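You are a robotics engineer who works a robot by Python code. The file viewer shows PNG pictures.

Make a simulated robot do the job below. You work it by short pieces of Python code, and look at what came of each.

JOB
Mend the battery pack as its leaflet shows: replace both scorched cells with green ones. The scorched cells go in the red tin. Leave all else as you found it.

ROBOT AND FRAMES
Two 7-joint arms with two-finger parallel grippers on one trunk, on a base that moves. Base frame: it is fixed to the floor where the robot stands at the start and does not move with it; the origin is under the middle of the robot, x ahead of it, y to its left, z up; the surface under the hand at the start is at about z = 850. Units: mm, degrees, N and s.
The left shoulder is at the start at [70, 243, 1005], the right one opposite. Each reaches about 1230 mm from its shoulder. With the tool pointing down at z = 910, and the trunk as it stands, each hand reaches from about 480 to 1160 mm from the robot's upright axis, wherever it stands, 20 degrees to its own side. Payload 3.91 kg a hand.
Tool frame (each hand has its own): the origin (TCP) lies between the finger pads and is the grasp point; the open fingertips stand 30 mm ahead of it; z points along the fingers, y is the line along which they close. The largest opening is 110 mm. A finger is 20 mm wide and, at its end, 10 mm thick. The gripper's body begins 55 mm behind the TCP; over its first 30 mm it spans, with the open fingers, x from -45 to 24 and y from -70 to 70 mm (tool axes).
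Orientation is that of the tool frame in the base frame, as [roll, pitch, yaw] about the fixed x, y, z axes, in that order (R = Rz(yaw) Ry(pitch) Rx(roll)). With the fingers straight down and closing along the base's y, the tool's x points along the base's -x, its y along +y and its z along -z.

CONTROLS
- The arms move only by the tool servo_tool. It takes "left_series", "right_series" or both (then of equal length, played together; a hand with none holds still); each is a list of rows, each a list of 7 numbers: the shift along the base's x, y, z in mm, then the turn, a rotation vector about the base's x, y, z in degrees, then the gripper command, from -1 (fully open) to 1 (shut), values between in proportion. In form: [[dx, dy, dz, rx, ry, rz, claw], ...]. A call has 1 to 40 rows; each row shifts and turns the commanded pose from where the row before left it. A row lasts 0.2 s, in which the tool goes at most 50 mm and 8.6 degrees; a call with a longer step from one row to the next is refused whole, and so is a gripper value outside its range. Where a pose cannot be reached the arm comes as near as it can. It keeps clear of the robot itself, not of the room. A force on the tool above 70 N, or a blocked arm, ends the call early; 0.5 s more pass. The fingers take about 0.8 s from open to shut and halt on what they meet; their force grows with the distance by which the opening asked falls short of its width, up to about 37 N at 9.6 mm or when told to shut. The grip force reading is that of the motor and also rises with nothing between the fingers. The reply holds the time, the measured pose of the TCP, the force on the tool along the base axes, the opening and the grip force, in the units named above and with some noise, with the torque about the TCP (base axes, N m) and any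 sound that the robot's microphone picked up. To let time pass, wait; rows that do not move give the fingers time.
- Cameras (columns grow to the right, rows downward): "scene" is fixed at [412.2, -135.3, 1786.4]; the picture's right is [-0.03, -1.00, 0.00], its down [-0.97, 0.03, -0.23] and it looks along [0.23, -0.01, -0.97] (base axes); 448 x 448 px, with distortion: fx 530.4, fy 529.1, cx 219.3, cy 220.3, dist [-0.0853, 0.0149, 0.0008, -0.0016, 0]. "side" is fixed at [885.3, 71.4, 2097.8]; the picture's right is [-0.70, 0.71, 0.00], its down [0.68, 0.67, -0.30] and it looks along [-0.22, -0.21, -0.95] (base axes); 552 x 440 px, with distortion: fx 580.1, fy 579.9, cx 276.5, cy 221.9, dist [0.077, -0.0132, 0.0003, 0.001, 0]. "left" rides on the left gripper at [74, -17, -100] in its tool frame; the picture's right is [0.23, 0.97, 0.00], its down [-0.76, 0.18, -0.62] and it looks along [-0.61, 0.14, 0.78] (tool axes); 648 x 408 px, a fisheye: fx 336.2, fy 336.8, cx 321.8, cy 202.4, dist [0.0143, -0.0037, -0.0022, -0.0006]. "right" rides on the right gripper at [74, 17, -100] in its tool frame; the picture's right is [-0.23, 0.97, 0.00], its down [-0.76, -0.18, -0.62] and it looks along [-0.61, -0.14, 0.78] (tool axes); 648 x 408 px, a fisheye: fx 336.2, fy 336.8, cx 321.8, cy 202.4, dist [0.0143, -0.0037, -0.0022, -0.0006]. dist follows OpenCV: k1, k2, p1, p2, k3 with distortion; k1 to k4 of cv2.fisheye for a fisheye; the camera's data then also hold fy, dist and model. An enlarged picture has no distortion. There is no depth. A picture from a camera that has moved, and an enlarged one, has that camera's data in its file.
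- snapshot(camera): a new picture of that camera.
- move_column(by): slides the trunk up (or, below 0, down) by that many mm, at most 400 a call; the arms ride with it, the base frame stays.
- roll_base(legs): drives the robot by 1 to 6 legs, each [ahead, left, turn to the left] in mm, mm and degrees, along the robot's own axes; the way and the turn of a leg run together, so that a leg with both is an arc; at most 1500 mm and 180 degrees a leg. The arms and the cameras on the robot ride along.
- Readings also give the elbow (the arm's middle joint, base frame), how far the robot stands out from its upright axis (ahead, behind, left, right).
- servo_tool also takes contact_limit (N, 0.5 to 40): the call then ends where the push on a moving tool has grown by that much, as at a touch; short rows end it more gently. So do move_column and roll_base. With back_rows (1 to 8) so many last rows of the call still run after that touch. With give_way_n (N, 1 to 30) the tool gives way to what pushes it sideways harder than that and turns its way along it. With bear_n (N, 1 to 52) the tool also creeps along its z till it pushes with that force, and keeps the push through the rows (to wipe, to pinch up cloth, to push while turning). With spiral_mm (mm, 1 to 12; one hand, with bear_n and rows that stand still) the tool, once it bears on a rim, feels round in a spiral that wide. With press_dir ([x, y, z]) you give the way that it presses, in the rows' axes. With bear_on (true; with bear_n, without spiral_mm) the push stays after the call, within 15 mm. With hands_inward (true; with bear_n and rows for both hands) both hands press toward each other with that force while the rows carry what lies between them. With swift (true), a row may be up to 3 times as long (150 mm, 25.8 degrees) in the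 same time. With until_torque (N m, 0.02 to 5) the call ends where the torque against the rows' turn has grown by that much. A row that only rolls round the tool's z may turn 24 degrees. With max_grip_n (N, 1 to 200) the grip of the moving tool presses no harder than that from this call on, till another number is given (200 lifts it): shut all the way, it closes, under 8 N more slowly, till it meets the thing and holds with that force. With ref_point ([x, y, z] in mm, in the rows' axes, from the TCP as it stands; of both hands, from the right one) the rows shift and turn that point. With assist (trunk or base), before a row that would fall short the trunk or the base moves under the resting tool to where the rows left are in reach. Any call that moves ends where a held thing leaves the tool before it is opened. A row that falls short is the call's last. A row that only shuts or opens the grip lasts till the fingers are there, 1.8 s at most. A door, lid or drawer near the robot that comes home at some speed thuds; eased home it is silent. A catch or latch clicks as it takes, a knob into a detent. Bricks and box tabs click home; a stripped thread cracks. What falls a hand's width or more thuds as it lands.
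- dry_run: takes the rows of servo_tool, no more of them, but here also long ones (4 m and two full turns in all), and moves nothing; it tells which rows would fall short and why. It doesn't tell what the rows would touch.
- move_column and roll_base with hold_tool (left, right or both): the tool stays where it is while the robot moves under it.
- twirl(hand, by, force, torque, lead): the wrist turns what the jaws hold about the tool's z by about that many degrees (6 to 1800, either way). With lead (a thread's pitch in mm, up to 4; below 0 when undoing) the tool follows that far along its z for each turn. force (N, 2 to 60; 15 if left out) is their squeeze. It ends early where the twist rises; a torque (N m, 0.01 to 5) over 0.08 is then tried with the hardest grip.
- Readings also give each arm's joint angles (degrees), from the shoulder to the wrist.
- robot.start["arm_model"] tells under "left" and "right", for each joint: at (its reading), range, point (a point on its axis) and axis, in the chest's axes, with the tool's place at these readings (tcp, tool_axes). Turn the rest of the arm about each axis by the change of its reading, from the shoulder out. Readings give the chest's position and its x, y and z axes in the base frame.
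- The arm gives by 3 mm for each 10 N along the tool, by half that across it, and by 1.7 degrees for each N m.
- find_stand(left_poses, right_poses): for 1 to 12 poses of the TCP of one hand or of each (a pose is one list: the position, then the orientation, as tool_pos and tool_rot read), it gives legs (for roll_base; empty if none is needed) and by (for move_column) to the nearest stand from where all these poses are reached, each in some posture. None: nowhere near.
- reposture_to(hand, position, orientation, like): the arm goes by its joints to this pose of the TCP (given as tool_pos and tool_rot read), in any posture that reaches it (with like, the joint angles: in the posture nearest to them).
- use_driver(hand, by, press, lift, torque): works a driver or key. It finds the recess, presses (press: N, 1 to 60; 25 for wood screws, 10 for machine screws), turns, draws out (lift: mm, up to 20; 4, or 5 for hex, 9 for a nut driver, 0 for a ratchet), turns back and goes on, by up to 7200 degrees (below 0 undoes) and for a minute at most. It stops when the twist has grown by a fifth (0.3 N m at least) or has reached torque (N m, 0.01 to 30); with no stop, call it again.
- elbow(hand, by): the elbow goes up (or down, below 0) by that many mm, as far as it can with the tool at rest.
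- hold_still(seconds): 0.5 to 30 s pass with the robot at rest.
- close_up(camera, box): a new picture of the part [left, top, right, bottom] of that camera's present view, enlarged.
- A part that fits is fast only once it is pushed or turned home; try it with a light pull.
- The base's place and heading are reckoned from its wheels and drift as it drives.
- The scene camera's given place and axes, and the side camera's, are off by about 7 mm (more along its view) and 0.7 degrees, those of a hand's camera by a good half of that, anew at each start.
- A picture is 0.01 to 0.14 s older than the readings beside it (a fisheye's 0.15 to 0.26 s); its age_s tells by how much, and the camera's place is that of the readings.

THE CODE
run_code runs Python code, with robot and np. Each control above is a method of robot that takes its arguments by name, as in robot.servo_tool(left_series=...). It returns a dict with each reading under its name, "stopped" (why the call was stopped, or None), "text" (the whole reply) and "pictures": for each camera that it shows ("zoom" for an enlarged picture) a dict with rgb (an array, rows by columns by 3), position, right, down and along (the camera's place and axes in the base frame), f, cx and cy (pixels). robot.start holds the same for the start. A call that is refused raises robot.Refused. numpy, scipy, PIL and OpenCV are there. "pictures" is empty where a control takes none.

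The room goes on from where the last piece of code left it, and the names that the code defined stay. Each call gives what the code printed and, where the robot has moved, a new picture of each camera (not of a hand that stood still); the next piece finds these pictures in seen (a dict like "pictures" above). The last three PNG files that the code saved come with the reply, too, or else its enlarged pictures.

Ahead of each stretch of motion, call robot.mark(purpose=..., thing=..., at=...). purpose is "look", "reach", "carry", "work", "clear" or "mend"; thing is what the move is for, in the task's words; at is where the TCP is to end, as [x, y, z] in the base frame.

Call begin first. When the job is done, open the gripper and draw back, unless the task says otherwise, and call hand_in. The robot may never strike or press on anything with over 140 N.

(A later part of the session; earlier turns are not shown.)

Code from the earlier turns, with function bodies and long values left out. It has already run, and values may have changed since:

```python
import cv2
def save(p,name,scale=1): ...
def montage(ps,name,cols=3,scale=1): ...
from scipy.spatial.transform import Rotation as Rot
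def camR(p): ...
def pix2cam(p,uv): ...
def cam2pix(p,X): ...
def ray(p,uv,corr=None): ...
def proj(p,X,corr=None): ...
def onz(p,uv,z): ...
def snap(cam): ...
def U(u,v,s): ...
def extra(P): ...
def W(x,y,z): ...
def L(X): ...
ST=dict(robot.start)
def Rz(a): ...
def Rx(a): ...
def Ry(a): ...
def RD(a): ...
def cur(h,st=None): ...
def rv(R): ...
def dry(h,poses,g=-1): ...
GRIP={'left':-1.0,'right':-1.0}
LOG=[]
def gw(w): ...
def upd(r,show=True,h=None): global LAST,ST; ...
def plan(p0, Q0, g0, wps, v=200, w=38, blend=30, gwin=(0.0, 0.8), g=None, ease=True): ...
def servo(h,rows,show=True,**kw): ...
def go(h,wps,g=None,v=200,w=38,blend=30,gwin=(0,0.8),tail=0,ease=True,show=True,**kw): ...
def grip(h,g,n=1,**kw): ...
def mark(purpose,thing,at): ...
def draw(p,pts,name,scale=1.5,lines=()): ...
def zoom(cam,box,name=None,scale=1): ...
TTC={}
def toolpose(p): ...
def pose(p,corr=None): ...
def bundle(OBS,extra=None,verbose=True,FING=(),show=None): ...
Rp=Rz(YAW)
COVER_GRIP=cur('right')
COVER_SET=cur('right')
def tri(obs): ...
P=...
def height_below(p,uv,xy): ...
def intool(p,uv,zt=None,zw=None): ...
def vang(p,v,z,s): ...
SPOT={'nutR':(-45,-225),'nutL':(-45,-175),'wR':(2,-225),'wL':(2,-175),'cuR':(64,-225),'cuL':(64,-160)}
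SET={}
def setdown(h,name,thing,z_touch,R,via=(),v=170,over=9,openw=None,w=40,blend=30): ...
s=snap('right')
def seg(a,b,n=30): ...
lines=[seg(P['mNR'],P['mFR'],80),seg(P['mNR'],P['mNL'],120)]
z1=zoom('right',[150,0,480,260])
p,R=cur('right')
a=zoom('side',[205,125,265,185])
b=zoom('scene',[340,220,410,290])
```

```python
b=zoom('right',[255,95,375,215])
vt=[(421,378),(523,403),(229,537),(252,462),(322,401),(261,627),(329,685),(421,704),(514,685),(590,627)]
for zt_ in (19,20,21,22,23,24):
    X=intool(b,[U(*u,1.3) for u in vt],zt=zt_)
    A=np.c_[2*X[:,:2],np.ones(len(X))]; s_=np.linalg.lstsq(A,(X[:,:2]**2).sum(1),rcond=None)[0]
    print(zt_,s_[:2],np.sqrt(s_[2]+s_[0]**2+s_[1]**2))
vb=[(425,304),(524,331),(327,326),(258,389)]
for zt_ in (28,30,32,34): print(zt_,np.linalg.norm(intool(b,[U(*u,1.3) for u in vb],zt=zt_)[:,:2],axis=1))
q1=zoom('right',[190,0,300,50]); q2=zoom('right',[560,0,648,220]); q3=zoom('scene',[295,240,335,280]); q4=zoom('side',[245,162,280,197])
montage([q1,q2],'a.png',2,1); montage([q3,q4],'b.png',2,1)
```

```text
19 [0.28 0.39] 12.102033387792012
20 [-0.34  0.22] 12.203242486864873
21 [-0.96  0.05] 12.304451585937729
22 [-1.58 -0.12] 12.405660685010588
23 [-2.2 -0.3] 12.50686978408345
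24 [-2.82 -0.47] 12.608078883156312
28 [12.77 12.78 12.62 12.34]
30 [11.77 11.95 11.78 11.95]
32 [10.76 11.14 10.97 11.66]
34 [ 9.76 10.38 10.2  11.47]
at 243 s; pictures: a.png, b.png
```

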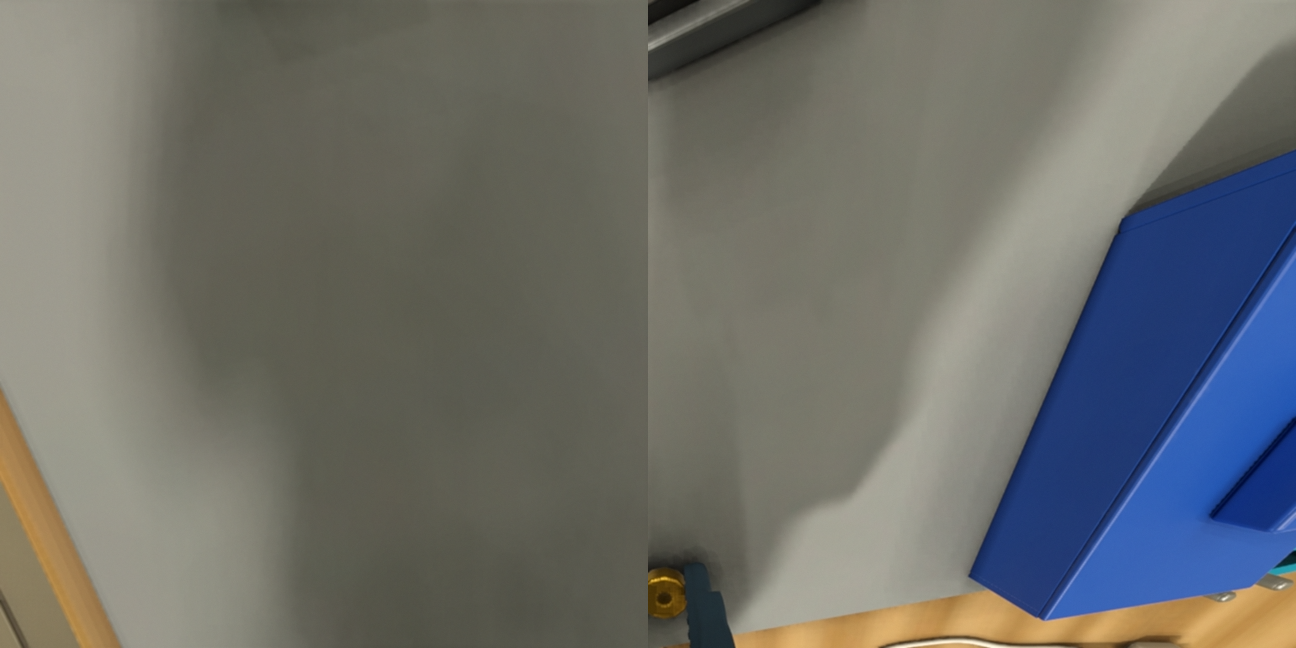

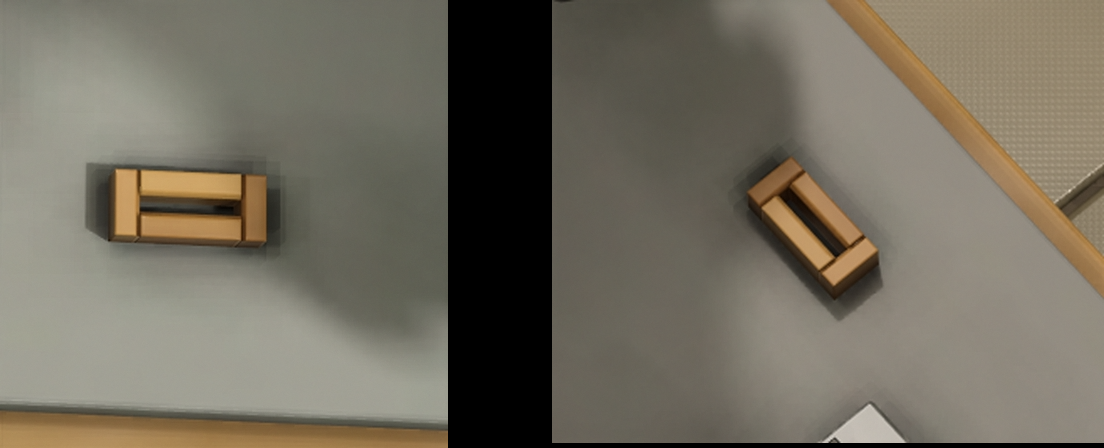

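```python
def onx(p,uv,x):
    o,d=ray(p,uv); o=L(o); d=d@Rp; return np.squeeze(o+d*((x-o[0])/d[:,0])[:,None])
print(L(COVER_SET[0]),L(COVER_GRIP[0]))
print(onx(q2,[(474,217),(322,576),(396,619)],145+0.4-33.6), onx(q2,[(603,587)],145+.4+33.6))
for z in (859,864): print(L(onz(q2,[(474,217),(322,576)],z)))
X,e=tri([(q3,(266,241)),(q4,(792-552,158))]); print('holder NR',L(X),e)
X2,e=tri([(q3,(266,176)),(q4,(748-552,192))]); print('holder FR',L(X2),e)
print(onx(z1,[U(270,38,1.8)],L(X)[0]), L(onz(z1,[U(270,38,1.8),U(367,8,1.8)],X[2])))
print('mat near edge',L(onz(q3,[(10,402),(440,422)],858.7)), L(onz(z1,[U(30,15,1.8),U(305,618,1.8),U(395,812,1.8)],858.7)))
```

```text
[ 144.98 -200.09  931.5 ] [  0.02  -1.18 994.  ]
[[ 111.8  -139.31  858.42]
 [ 111.8  -255.34  860.34]
 [ 111.8  -254.94  898.  ]] [ 179.   -254.72  898.58]
[[ 111.24 -139.35  859.  ]
 [ 113.13 -256.39  859.  ]]
[[ 106.34 -139.72  864.  ]
 [ 108.17 -252.46  864.  ]]
holder NR [ -55.03 -137.25  866.31] [0.11 0.11]
holder FR [ -44.66 -137.18  866.85] [0.14 0.14]
[ -55.03 -135.16  865.76] [[ -54.89 -135.22  866.31]
 [ -44.27 -135.35  866.31]]
mat near edge [[ -81.49  -97.84  858.7 ]
 [ -81.67 -166.17  858.7 ]] [[ -81.24 -126.7   858.7 ]
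 [ -81.58 -197.63  858.7 ]
 [ -81.5  -234.93  858.7 ]]
at 243 s; pictures: none, as the robot has not moved
```

```python
SET['nutR']=cur('right')
mark('clear','right nut',cur('right')[0]+[0,0,30])
r=grip('right',gw(32))
b2=zoom('right',[255,95,375,215])
montage([b,b2],'a.png',2,1.2)
```

```text
t=243.5 right L=[ -42.86 -225.62  894.1 ] rot=[ -0.08   0.24 -89.9 ] F=[ 0.41 -0.17 -0.2 ] T=[0.01 0.02 0.  ] w=31.9 gf=0.0 stop=None
    ["right joints allow a turn about the tool's z of: [200.0, -130.0]"]
at 244 s; pictures: scene, right, side, a.png
```

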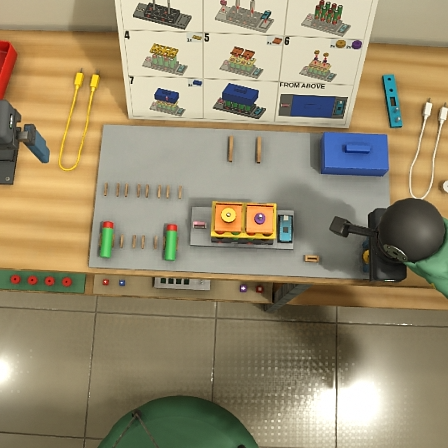

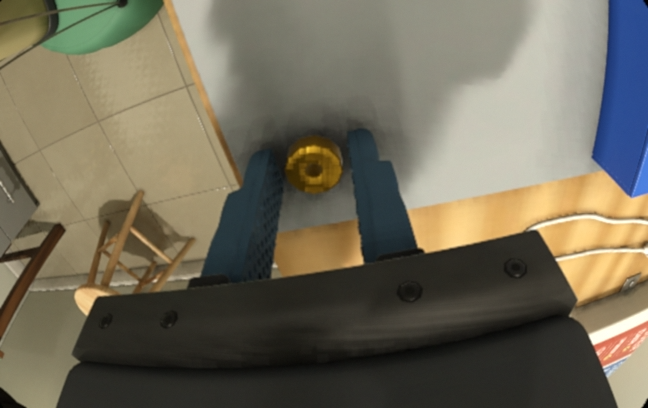

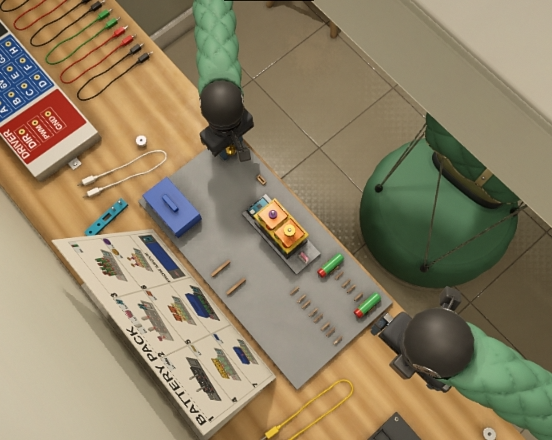

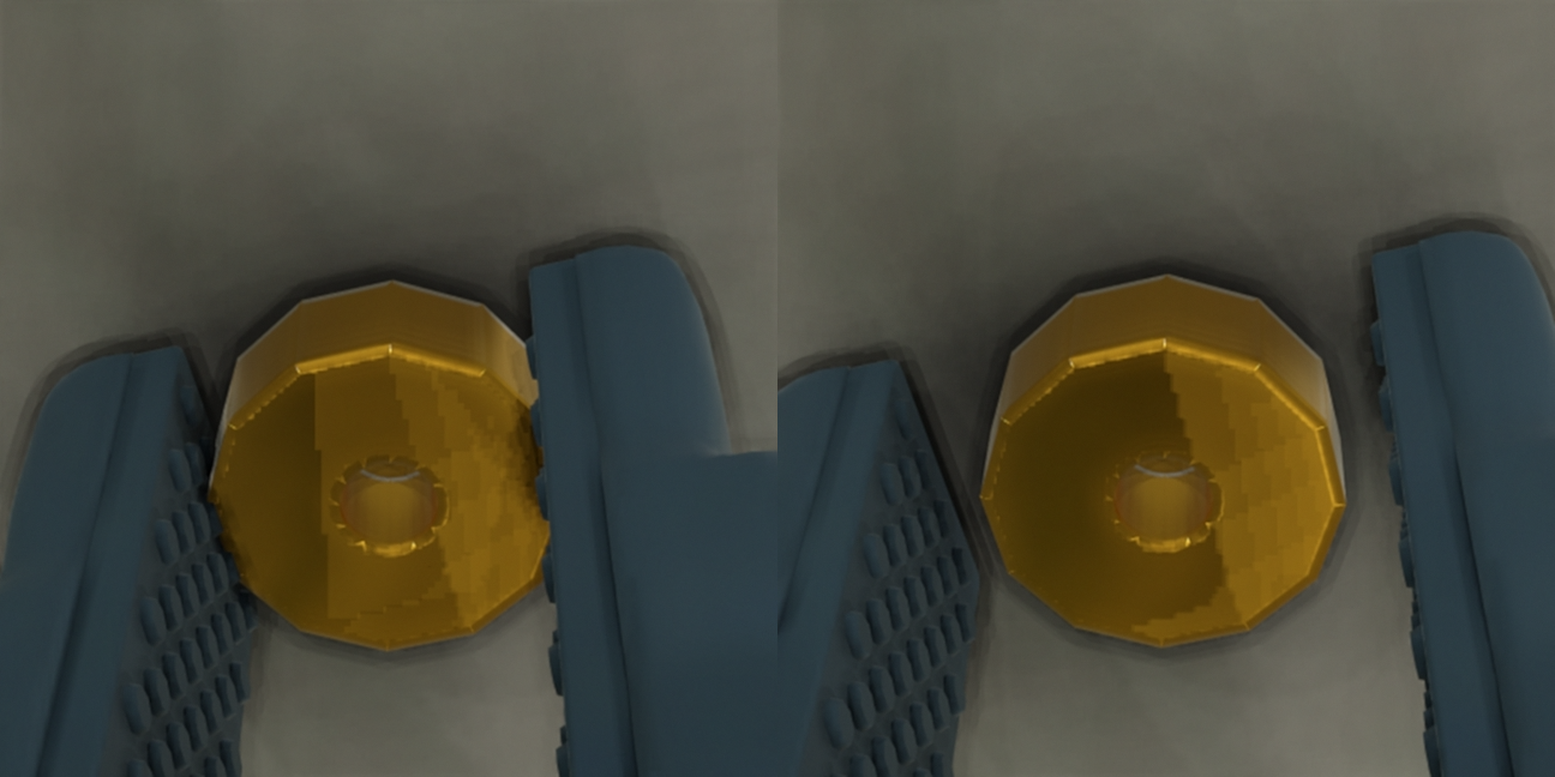

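```python
z2=zoom('right',[150,0,480,260]); q2b=zoom('right',[560,0,648,220])
print(z1['position'],z2['position'],z1['age_s'],z2['age_s'])
print(z1['tool'][0],z2['tool'][0])
ov=np.dstack([cv2.cvtColor(z1['rgb'],cv2.COLOR_RGB2GRAY),cv2.cvtColor(z2['rgb'],cv2.COLOR_RGB2GRAY),cv2.cvtColor(z2['rgb'],cv2.COLOR_RGB2GRAY)])
montage([ov],'a.png',1,1.8)
for l in LOG: print(l['time'],L(l['right_tool_pos']),l['right_width'],l['right_joint angles'],l['chest position'])
```

```text
[ 584.1 -332.2  995. ] [ 583.1 -333.   993.8] 0.255 0.225
[ 559.8 -403.9  894.4] [ 559.6 -405.7  894.1]
4.5 [  -0.39   -1.1  1022.3 ] 30.5 [125.6, 49.5, -106.7, 120.4, -65.4, 88.7, -18.7] [10.9, -0.2, 1004.4]
5.1 [  -0.28   -1.2  1022.1 ] 30.5 [125.6, 49.5, -106.7, 120.4, -65.4, 88.7, -18.7] [11.0, -0.2, 1004.4]
6.6 [ -0.29  -1.1  993.9 ] 22.0 [124.2, 49.8, -108.1, 121.8, -67.7, 86.4, -17.6] [11.0, -0.1, 1004.4]
7.4 [  0.02  -1.18 994.  ] 11.0 [124.1, 49.8, -108.0, 121.7, -67.7, 86.4, -17.6] [11.3, -0.1, 1004.4]
8.6 [ -0.44  -0.41 995.6 ] 11.2 [124.1, 49.8, -107.8, 121.9, -67.8, 86.5, -17.5] [11.0, -0.3, 1004.5]
12.7 [ 144.06 -198.56  940.6 ] 11.2 [118.1, 60.3, -111.8, 104.2, -76.1, 89.2, -44.8] [9.5, -2.4, 1004.7]
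14.3 [ 144.98 -200.09  931.5 ] 11.2 [117.4, 60.4, -111.8, 104.3, -76.7, 88.7, -44.8] [9.5, -2.4, 1004.6]
14.9 [ 144.6  -201.82  933.1 ] 24.1 [117.4, 60.5, -111.8, 104.4, -76.7, 88.7, -44.8] [9.4, -2.4, 1004.7]
17.5 [ -0.41 -23.97 997.5 ] 35.7 [123.6, 52.6, -106.9, 122.2, -68.3, 88.2, -19.6] [10.1, -0.3, 1005.7]
18.8 [  1.42 -25.64 978.3 ] 31.5 [123.0, 52.6, -108.6, 122.6, -69.5, 86.9, -4.4] [10.3, -0.4, 1005.6]
19.6 [ -0.06 -26.05 976.8 ] 26.6 [123.0, 52.8, -108.6, 123.0, -70.1, 86.6, -4.1] [10.3, -0.3, 1005.6]
78.9 [  0.53 -25.9  979.6 ] 36.5 [88.1, 51.6, -66.4, 122.6, -79.3, 109.4, 2.4] [9.4, -0.3, 1001.7]
157.2 [ -0.02 -26.55 982.7 ] 35.5 [83.7, 49.9, -60.6, 122.3, -80.2, 113.7, -16.7] [9.4, -0.2, 1001.5]
159.0 [  0.52 -25.7  982.2 ] 35.5 [110.3, 53.8, -92.7, 122.3, -72.9, 96.0, -20.9] [8.6, -0.7, 1000.8]
232.3 [  0.62 -25.7  985.4 ] 35.5 [82.7, 49.3, -59.5, 122.2, -80.3, 114.8, -147.1] [9.1, -1.0, 1005.8]
233.4 [ -0.14 -26.25 980.5 ] 27.1 [88.4, 52.0, -67.0, 122.9, -79.5, 108.6, -140.0] [9.4, -0.5, 1006.7]
234.6 [ -0.52 -26.58 980.8 ] 23.3 [88.4, 52.0, -66.9, 122.9, -79.3, 108.6, -139.9] [9.5, -0.6, 1006.6]
236.0 [ -1.55 -26.26 994.5 ] 23.3 [96.0, 52.9, -74.2, 122.2, -76.2, 105.1, -140.8] [8.3, -0.2, 1003.8]
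240.4 [ -43.05 -225.73  899.5 ] 23.3 [93.1, 78.5, -82.1, 129.1, -82.9, 98.0, -34.8] [7.7, -2.1, 1006.0]
241.6 [ -42.79 -223.81  894.4 ] 23.3 [92.6, 78.5, -82.1, 129.2, -83.2, 97.7, -34.7] [7.6, -2.1, 1006.0]
242.8 [ -42.89 -223.82  894.4 ] 23.3 [92.6, 78.5, -82.0, 129.2, -83.2, 97.7, -34.6] [7.6, -2.2, 1005.9]
243.5 [ -42.86 -225.62  894.1 ] 31.9 [92.5, 78.6, -82.0, 129.2, -83.2, 97.7, -34.8] [7.6, -2.1, 1006.0]
at 244 s; pictures: a.png
```

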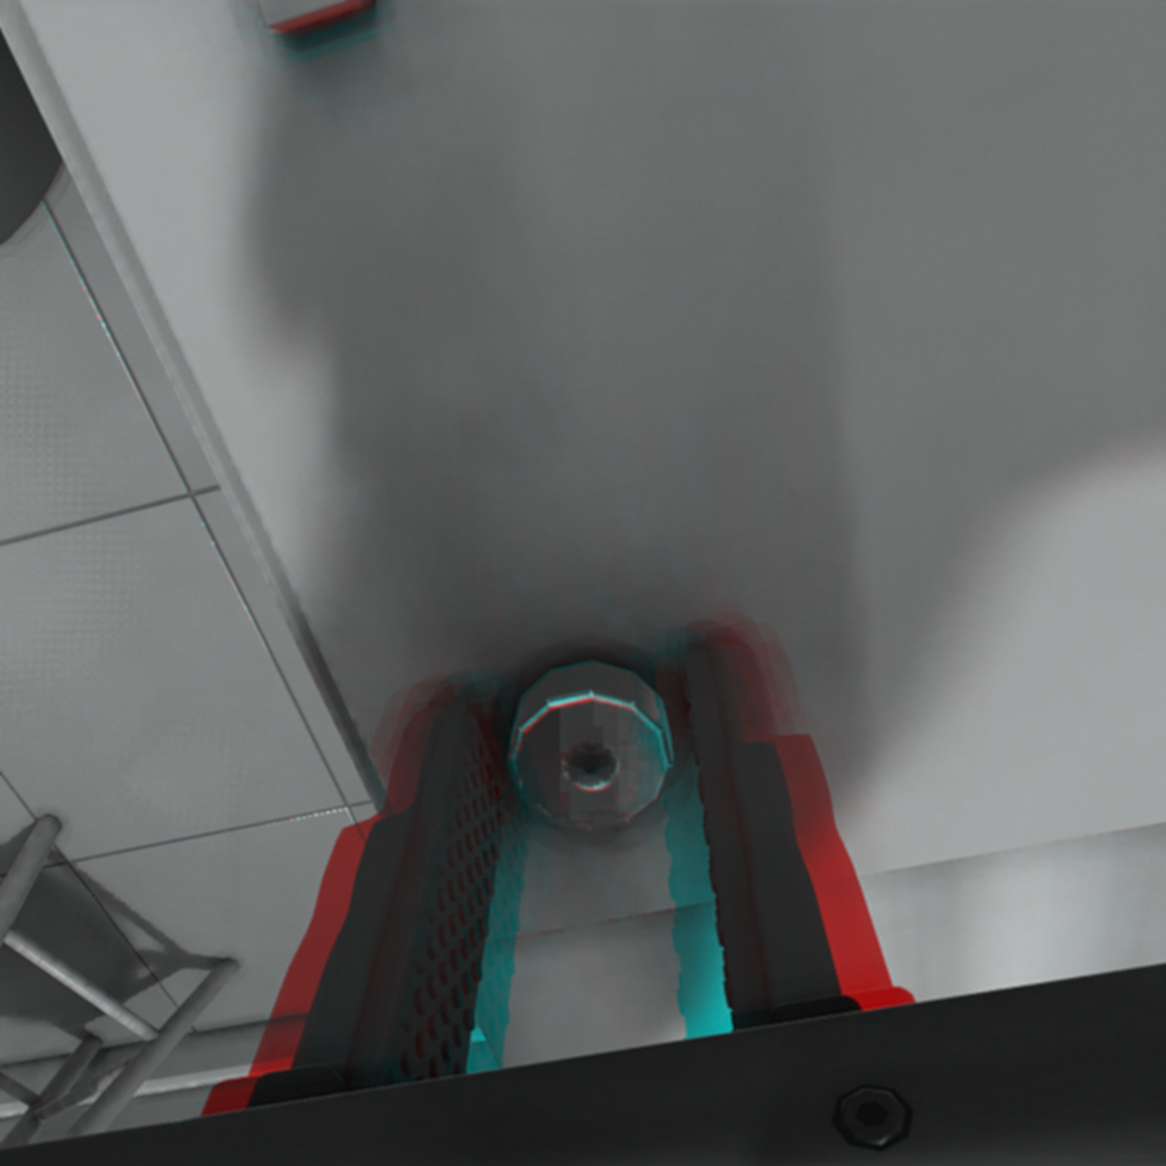

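```python
def settle(h,target,R=None,tol=0.7,g=None):
    p,Q=cur(h); e=np.array(target)-p
    rr=np.zeros(3) if R is None else rv(R@Q.T)
    if np.linalg.norm(e)>tol or np.linalg.norm(rr)>0.6:
        return servo(h,[[*map(float,e),*map(float,rr),GRIP[h] if g is None else g]])
mark('reach','left nut',W(0.4,26,977))
p0=cur('right')[0]
r=go('right',[(p0+[0,0,70],None),(W(-10,-100,1015),RD(-98)),(W(0.4,26,1012),RD(-105)),(W(0.4,26,992),None)],g=gw(34),v=190,blend=[30,40,15],tail=1)
zn6=zoom('right',[220,20,400,200],'a.png',1.3)
a=zoom('side',[205,125,265,185]); b=zoom('scene',[340,225,400,285]); 
montage([a,b],'b.png',2,1.3)
c=zoom('right',[250,170,400,300],'c.png',1.3)
```

```text
t=246.3 right L=[  0.29  27.92 991.9 ] rot=[  -0.44   -0.19 -104.9 ] F=[-0.16 -0.61 -0.1 ] T=[-0.01 -0.02 -0.04] w=33.2 gf=0.1 stop=None
    ["right joints allow a turn about the tool's z of: [170.0, -170.0]"]
at 246 s; pictures: scene, right, side, a.png, b.png, c.png
```

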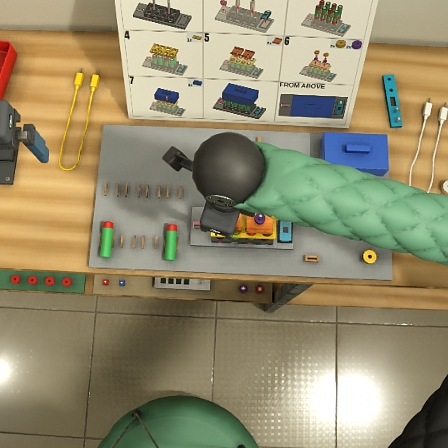

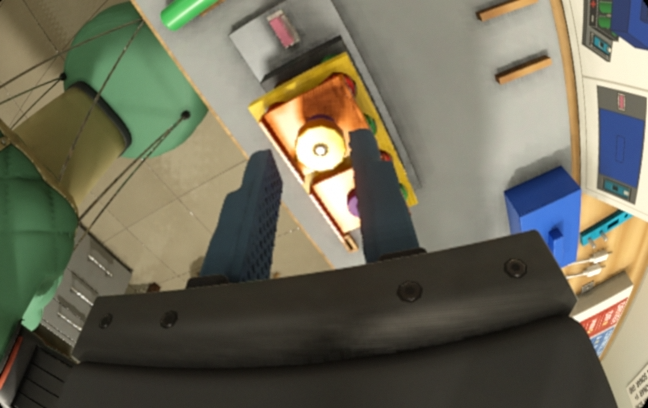

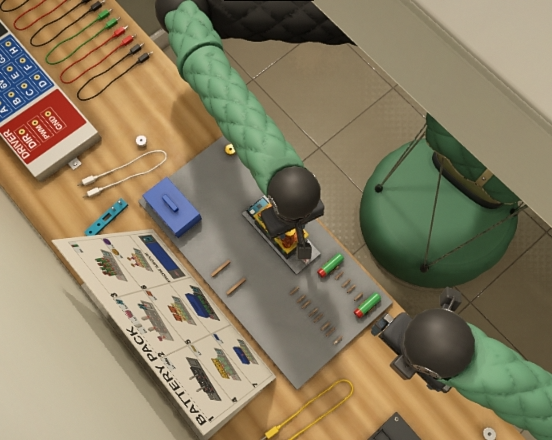

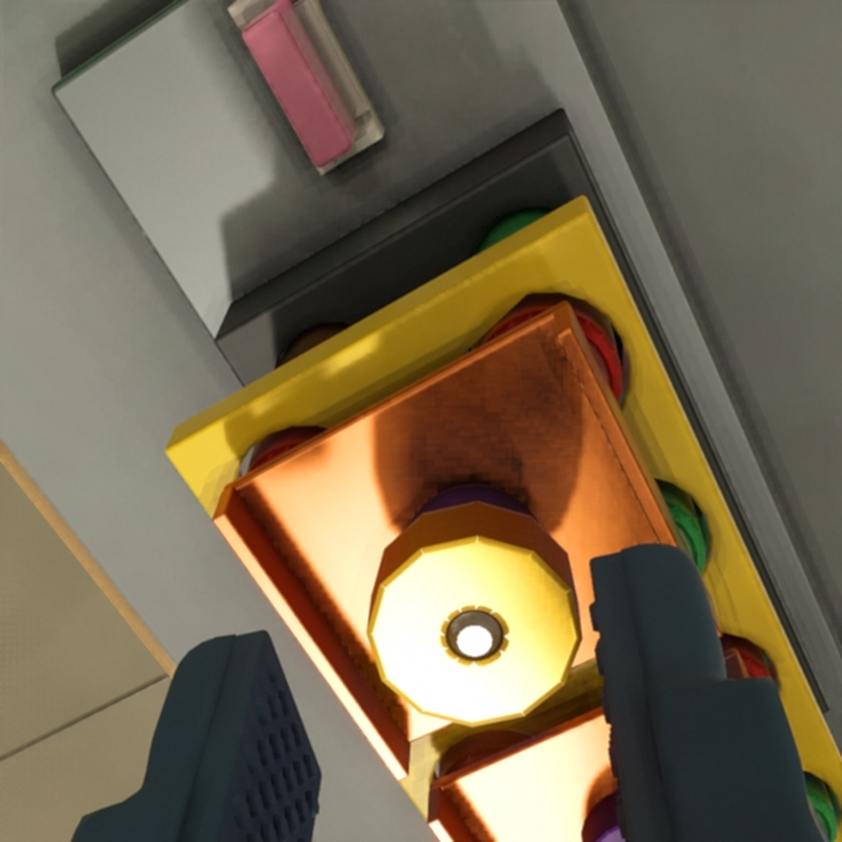

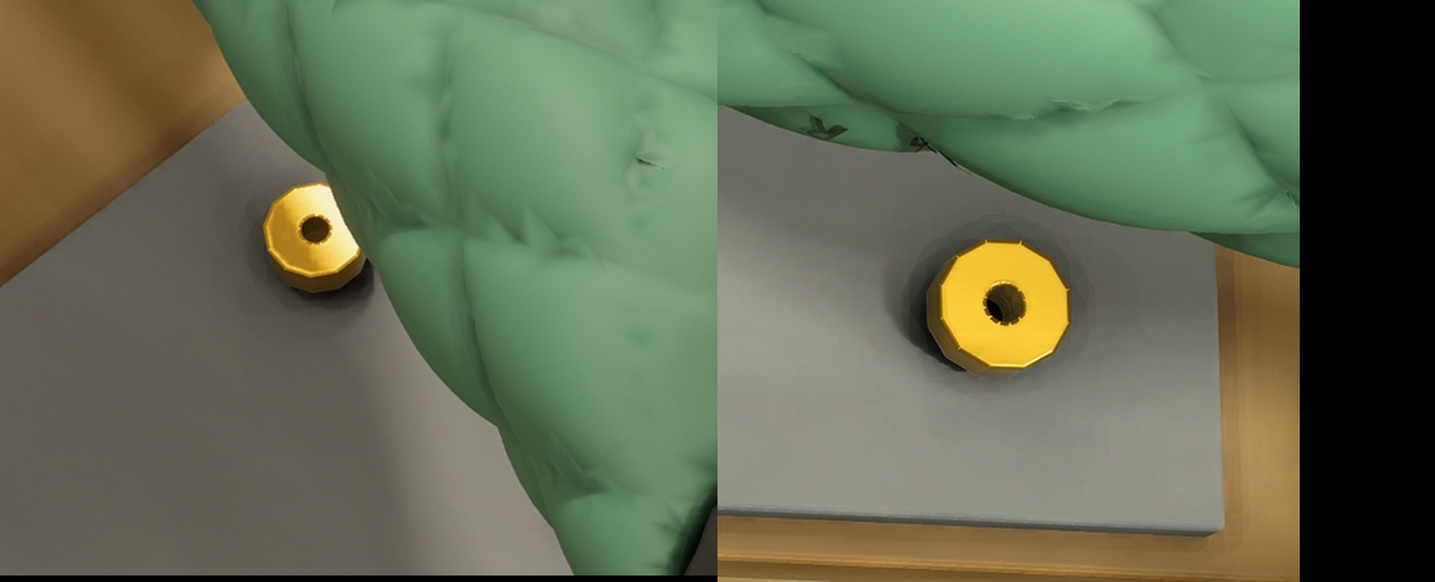

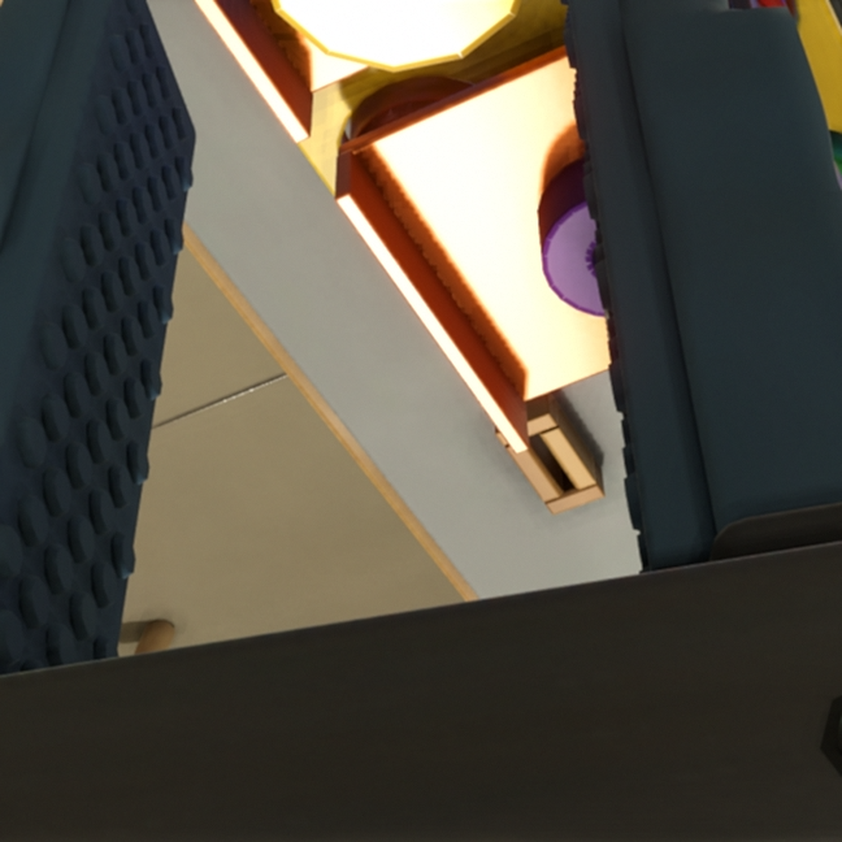

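```python
X,e=tri([(a,U(315,229,1.3)),(b,U(1006-717.6,303,1.3))]); print('nutR top',L(X),e); NUTR_POS=X
print(L(onz(zn6,U(474,642,1.3),958)))
r=go('right',[(W(0.3,26,976.5),RD(-105))],g=gw(30),v=50,tail=1)
settle('right',W(0.3,26,976.5),RD(-105),tol=1.0,g=gw(27))
mark('work','left nut',W(0.3,26,981))
r=robot.twirl(hand='right',by=-870,force=25,torque=0.5,lead=-1.0); upd(r,h='right')
zn7=zoom('right',[255,95,375,215],'a.png',1.3)
print(ST['right_joint angles'],ST['right_elbow'],ST['chest position'])
```

```text
nutR top [ -43.27 -226.38  874.24] [0.26 0.26]
[  3.48  28.11 958.  ]
t=247.3 right L=[ -0.51  25.16 975.1 ] rot=[   0.34    0.12 -104.9 ] F=[-0.15  0.69 -0.2 ] T=[-0.01 -0.01 -0.02] w=29.6 gf=0.1 stop=None
    ["right joints allow a turn about the tool's z of: [170.0, -170.0]"]
t=248.7 right L=[  0.63  26.04 977.3 ] rot=[  -0.04   -0.32 -105.3 ] F=[ 0.04 -0.6  -0.6 ] T=[0.01 0.   0.02] w=27.0 gf=0.1 stop=None
    ["right joints allow a turn about the tool's z of: [170.0, -170.0]"]
t=308.0 right L=[  1.93  26.04 979.1 ] rot=[ 0.21 -0.24 45.5 ] F=[-0.04 -0.81  0.3 ] T=[ 0.02  0.01 -0.02] w=36.2 gf=0.0 stop=None
    ['fingers rolled: -870.0', 'strokes: 6']
[79.1, 43.0, -56.7, 121.9, -83.6, 115.6, -143.4] [484.1, -586.1, 955.7] [10.1, 0.6, 1009.4]
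at 308 s; pictures: scene, right, side, a.png
```

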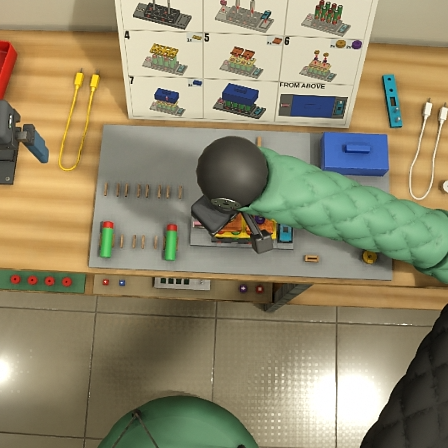

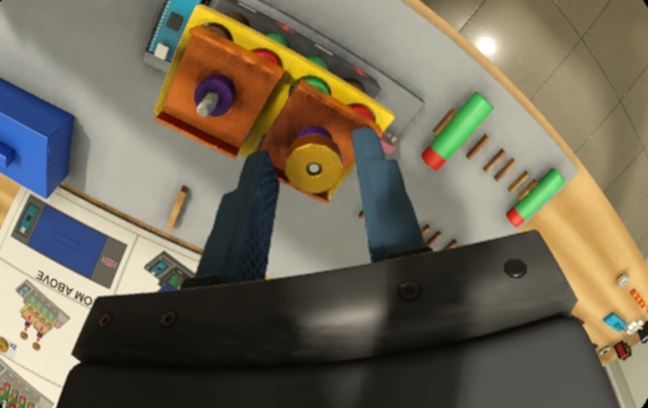

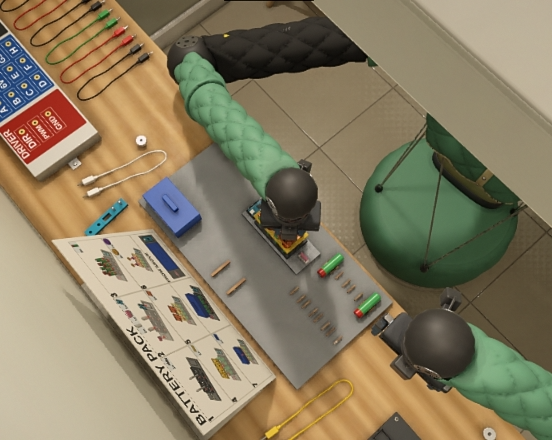

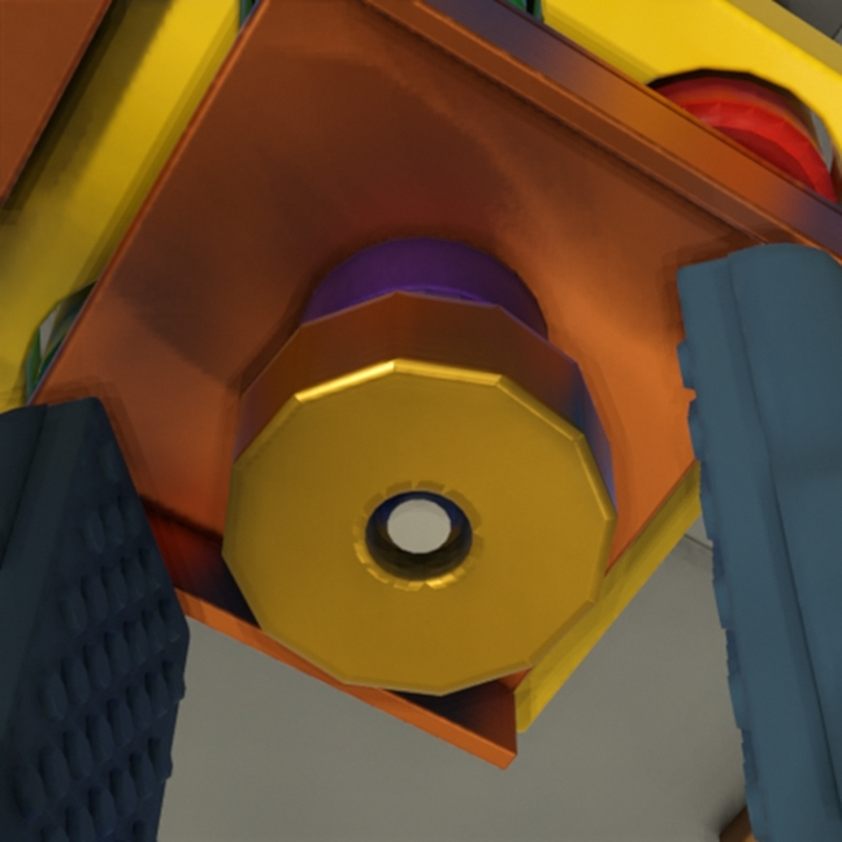

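```python
v=[(394,362),(499,376),(582,435),(615,519),(601,603),(531,668),(441,694),(344,683),(262,629),(222,551),(235,466),(297,395)]
print(L(onz(zn7,U(419,526,1.3),958)))
for z in (958,959,960): print(vang(zn7,v,z,1.3))
zv=zoom('right',[150,10,290,150],'b.png',1.5)
r=robot.elbow(hand='right',by=150); upd(r,h='right'); print(ST['right_joint angles'],ST['right_elbow'])
settle('right',W(0.3,26,979.5),None,tol=1.0)
r=robot.twirl(hand='right',by=-760,force=20,lead=-1.0); upd(r,h='right')
zn8=zoom('right',[255,95,375,215],'a.png',1.3)
print(ST['right_joint angles'],ST['right_elbow'],ST['chest position'])
```

```text
[  1.28  25.75 958.  ]
(array([  1.94,  26.14, 958.  ]), np.float64(7.800248772327461))
(array([  1.39,  25.82, 959.  ]), np.float64(7.800248772327474))
(array([  0.83,  25.49, 960.  ]), np.float64(7.800248772327447))
t=309.9 right L=[  2.15  25.75 978.8 ] rot=[ 0.21 -0.24 45.5 ] F=[ 0.29  0.12 -0.2 ] T=[-0.03 -0.    0.02] w=36.2 gf=0.1 stop=None
[101.8, 48.8, -84.3, 122.0, -76.1, 97.7, -146.7] [443.3, -622.4, 1095.0]
t=310.6 right L=[  0.07  25.4  979.6 ] rot=[ 0.27 -0.11 45.5 ] F=[ 0.37 -0.88  0.3 ] T=[-0.01  0.01  0.01] w=27.2 gf=0.1 stop=None
    ["right joints allow a turn about the tool's z of: [340.0, -20.0]"]
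t=363.1 right L=[  0.49  23.83 987.3 ] rot=[ 1.07  0.11 45.  ] F=[-0.06 -0.51 -0.2 ] T=[-0.01 -0.01 -0.02] w=22.3 gf=17.8 stop=it has come off its thread and is still held
    ['fingers rolled: -720.0', 'strokes: 5', 'stopped: it has come off its thread and is still held']
[87.2, 46.3, -66.3, 121.7, -79.8, 108.4, -144.1] [468.9, -608.8, 1013.5] [9.1, 0.7, 1016.0]
at 363 s; pictures: scene, right, side, b.png, a.png
```

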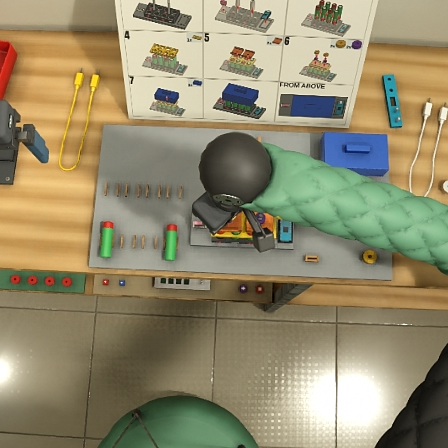

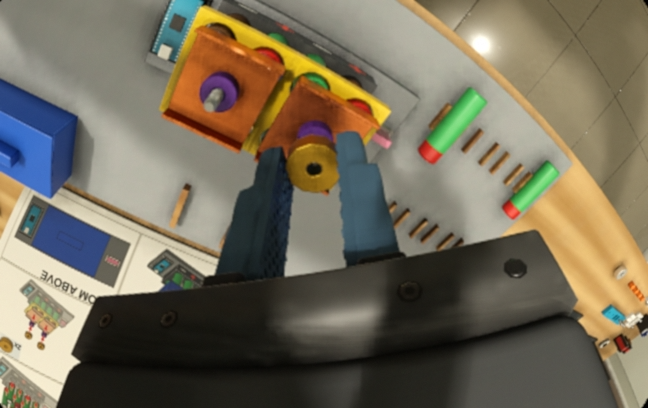

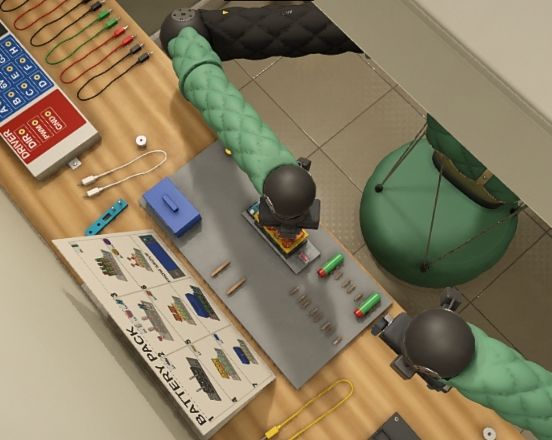

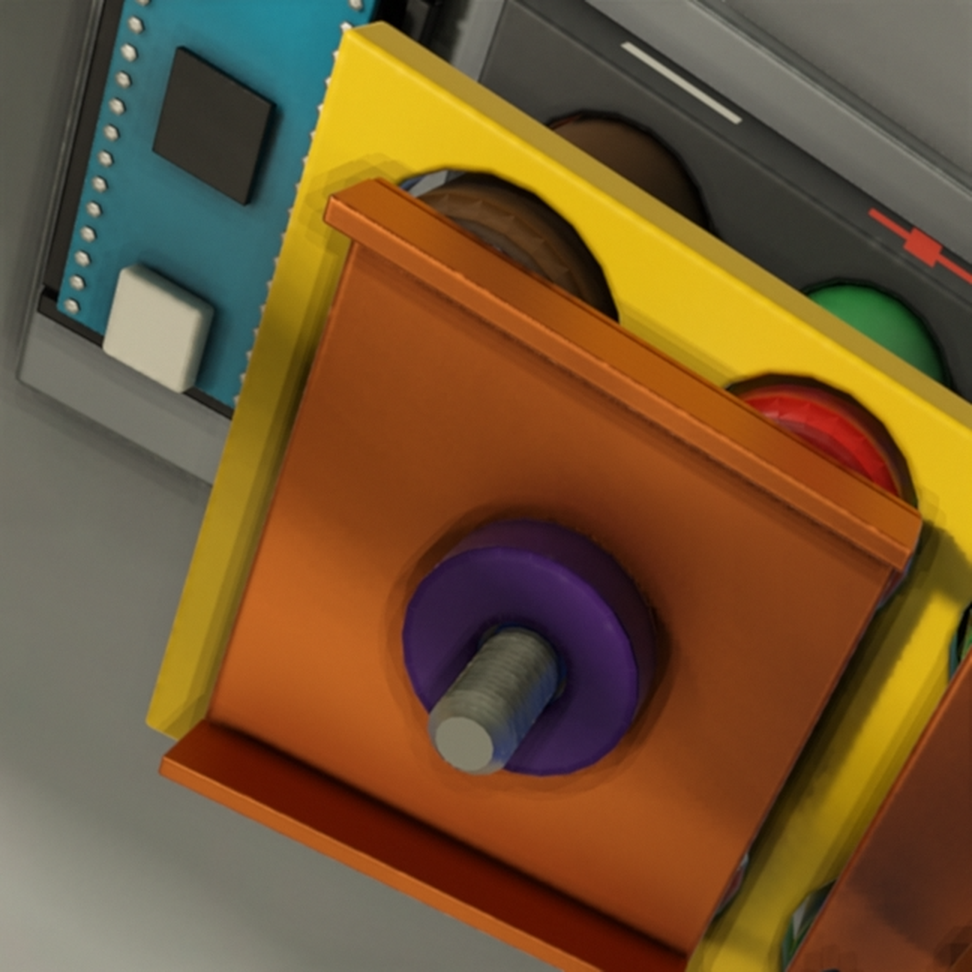

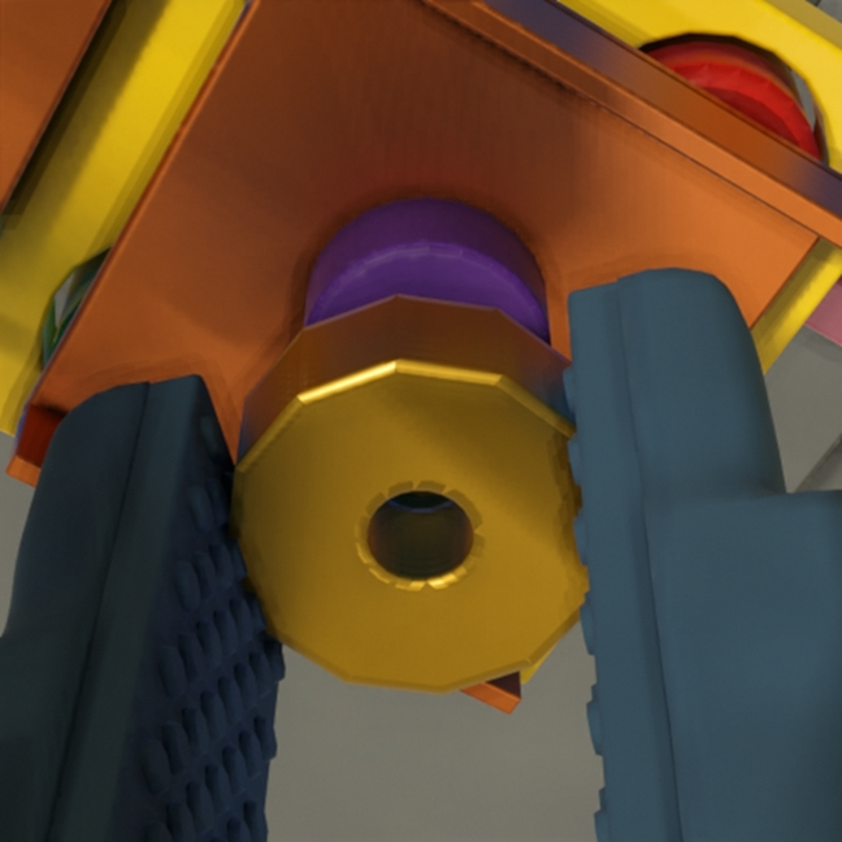

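```python
GRIP['right']=1.0
def circ(X):
    A=np.c_[2*X[:,:2],np.ones(len(X))]; s_=np.linalg.lstsq(A,(X[:,:2]**2).sum(1),rcond=None)[0]
    return s_[:2],np.sqrt(s_[2]+s_[0]**2+s_[1]**2)
print('rod top',L(onz(zv,U(464,743,1.5),958)))
wt=[(403,635),(420,580),(460,553),(510,547),(570,570),(620,620),(638,680),(620,745),(580,770),(540,775),(412,680)]
for z in (940,941,942,943): print(z,circ(L(onz(zv,[U(*u,1.5) for u in wt],z))))
wb=[(480,530),(520,520),(570,533),(620,570),(650,620),(654,660)]
for z in (932,933,934,935): print(z,np.linalg.norm(L(onz(zv,[U(*u,1.5) for u in wb],z))[:,:2]-L(onz(zv,U(464,743,1.5),958))[:2],axis=1))
p0=cur('right')[0]
r=setdown('right','nutL','left nut',894,RD(-90),via=[(p0+[0,0,32],None),(W(-12,-80,1015),RD(-30))],blend=[14,35,30])
```

```text
rod top [  1.4  -26.46 958.  ]
940 (array([  2.64, -26.67]), np.float64(9.214405598272359))
941 (array([  2.15, -26.58]), np.float64(9.148266774320733))
942 (array([  1.66, -26.48]), np.float64(9.082127950369031))
943 (array([  1.17, -26.38]), np.float64(9.01598912641734))
932 [8.56 8.08 7.44 7.32 7.86 8.34]
933 [8.63 8.32 7.82 7.72 8.13 8.45]
934 [8.72 8.57 8.2  8.13 8.42 8.58]
935 [8.83 8.83 8.58 8.53 8.71 8.74]
t=368.5 right L=[ -43.47 -173.52  902.8 ] rot=[ -0.08   0.24 -89.8 ] F=[ 0.24  0.82 -0.5 ] T=[ 0.03 -0.02  0.01] w=22.3 gf=17.7 stop=None
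    ["right joints allow a turn about the tool's z of: [200.0, -140.0]"]
t=370.1 right L=[ -46.37 -173.64  895.2 ] rot=[ -0.16   0.31 -89.8 ] F=[-0.35 -0.63  0.  ] T=[ 0.    0.   -0.03] w=22.3 gf=18.3 stop=stopped in row 5 (right hand): the force on the tool changed by as much as was asked; the commanded pose now lies on the row's line, as far along as the tool got
    ["right joints allow a turn about the tool's z of: [200.0, -140.0]", "stopped in row 5 (right hand): the force on the tool changed by as much as was asked; the commanded pose now lies on the row's line, as far along as the tool got"]
at 370 s; pictures: scene, right, side
```

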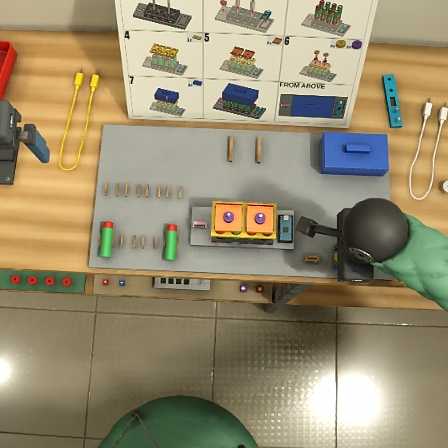

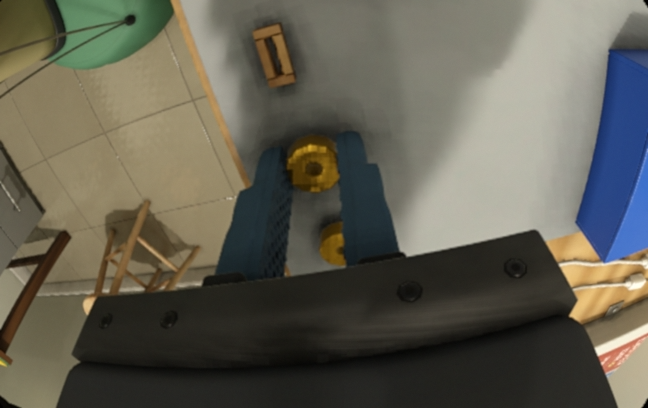

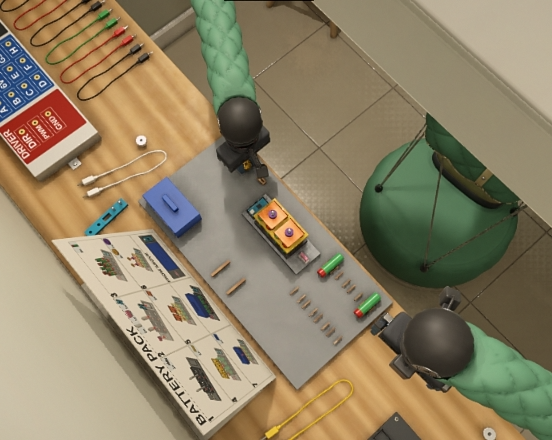

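```python
# running estimate of the commanded pose, as the readings scatter about it by a millimetre
CMD={h:None for h in ('left','right')}
def resetcmd(h): CMD[h]=[cur(h)[0].copy(),cur(h)[1].copy(),1.0]
def servo(h,rows,show=True,**kw):
    r=None
    if CMD[h] is None: resetcmd(h)
    for i in range(0,len(rows),40):
        part=rows[i:i+40]
        r=robot.servo_tool(**{h+'_series':part},**kw)
        GRIP[h]=part[-1][6]
        upd(r,show,h)
        if r['stopped'] or any(k in kw for k in ('bear_n','give_way_n','spiral_mm','until_torque','ref_point')):
            resetcmd(h)
            if r['stopped']: break
        else:
            c=CMD[h]
            for row in part:
                c[0]=c[0]+np.array(row[:3]); c[1]=Rot.from_rotvec(np.radians(row[3:6])).as_matrix()@c[1]
            p,R=cur(h); d=p-c[0]
            if np.linalg.norm(ST[h+'_force'])<2.5:
                var=c[2]+0.05; k=var/(var+1.0)
                if np.linalg.norm(d)>5: k=1
                c[0]=c[0]+k*d; c[1]=Rot.from_rotvec(k*Rot.from_matrix(R@c[1].T).as_rotvec()).as_matrix()@c[1]; c[2]=max(var*(1-k),0.05)
            if show: print('    off cmd',Rp.T@d)
    return r
def cmd(h):
    if CMD[h] is None: resetcmd(h)
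    return CMD[h][0].copy(),CMD[h][1].copy()
def go(h,wps,g=None,v=200,w=38,blend=30,gwin=(0,0.8),tail=0,ease=True,show=True,**kw):
    p,R=cmd(h); rows=plan(p,R,GRIP[h],wps,v,w,blend,gwin,g,ease)
    rows+=[[0,0,0,0,0,0,rows[-1][6]]]*tail
    return servo(h,rows,show,**kw)
def upd(r,show=True,h=None):
    global ST,LAST
    LAST=r
    for k in ('left_mean force','right_mean force'): ST.pop(k,None)
    for k,v in r.items():
        if k not in('pictures','text'): ST[k]=v
    LOG.append({k:v for k,v in r.items() if k!='pictures'})
    if show:
        for hh in ([h] if h else ['left','right']):
            p,R=cur(hh); M=Rp.T@R
            tilt=np.degrees(np.arcsin(M[:2,2])); yaw=np.degrees(np.arctan2(-M[0,1],M[1,1]))
            F=ST.get(hh+'_mean force',ST[hh+'_force'])
            print(f"t={ST['time']} {hh} L={L(p)} yaw={yaw:.1f} lean={tilt} F={Rp.T@np.array(F)} T={Rp.T@np.array(ST[hh+'_ft_torque'])} w={ST[hh+'_width']} gf={ST[hh+'_grasp_force']} stop={(r.get('stopped') or '')[:110]}")
        ex=[l for l in r['text'].split('\n') if not any(l.startswith(s) for s in ('time','left_','right_','trunk travel','robot x','stands out','chest ','stopped in row','right joints','left joints'))]
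        if ex: print('   ',ex)
    return r
resetcmd('right')
mark('clear','left nut',cur('right')[0]+[0,0,30])
r=grip('right',gw(32))
mark('reach','left purple washer',W(0.3,26,967))
p0=cmd('right')[0]
r=go('right',[(p0+[0,0,70],None),(W(-10,-70,1012),RD(-45)),(W(0.3,26,1008),RD(0)),(W(0.3,26,990),None)],g=gw(27),gwin=(0.2,0.8),v=190,blend=[30,40,12],tail=2)
zw1=zoom('right',[240,60,400,220],'a.png',1.4)
```

```text
t=370.7 right L=[ -45.2  -174.65  895.3 ] yaw=-89.8 lean=[-0.3  0.1] F=[ 0.11 -0.17 -0.21] T=[ 0.   -0.03  0.02] w=31.4 gf=0.1 stop=
    off cmd [ 1.18 -1.02  0.1 ]
t=374.6 right L=[  3.72  27.67 990.1 ] yaw=-0.1 lean=[0.1 0.5] F=[ 0.4   0.3  -0.22] T=[ 0.   -0.02  0.  ] w=27.4 gf=0.1 stop=
    off cmd [3.42 1.67 0.1 ]
at 375 s; pictures: scene, right, side, a.png
```

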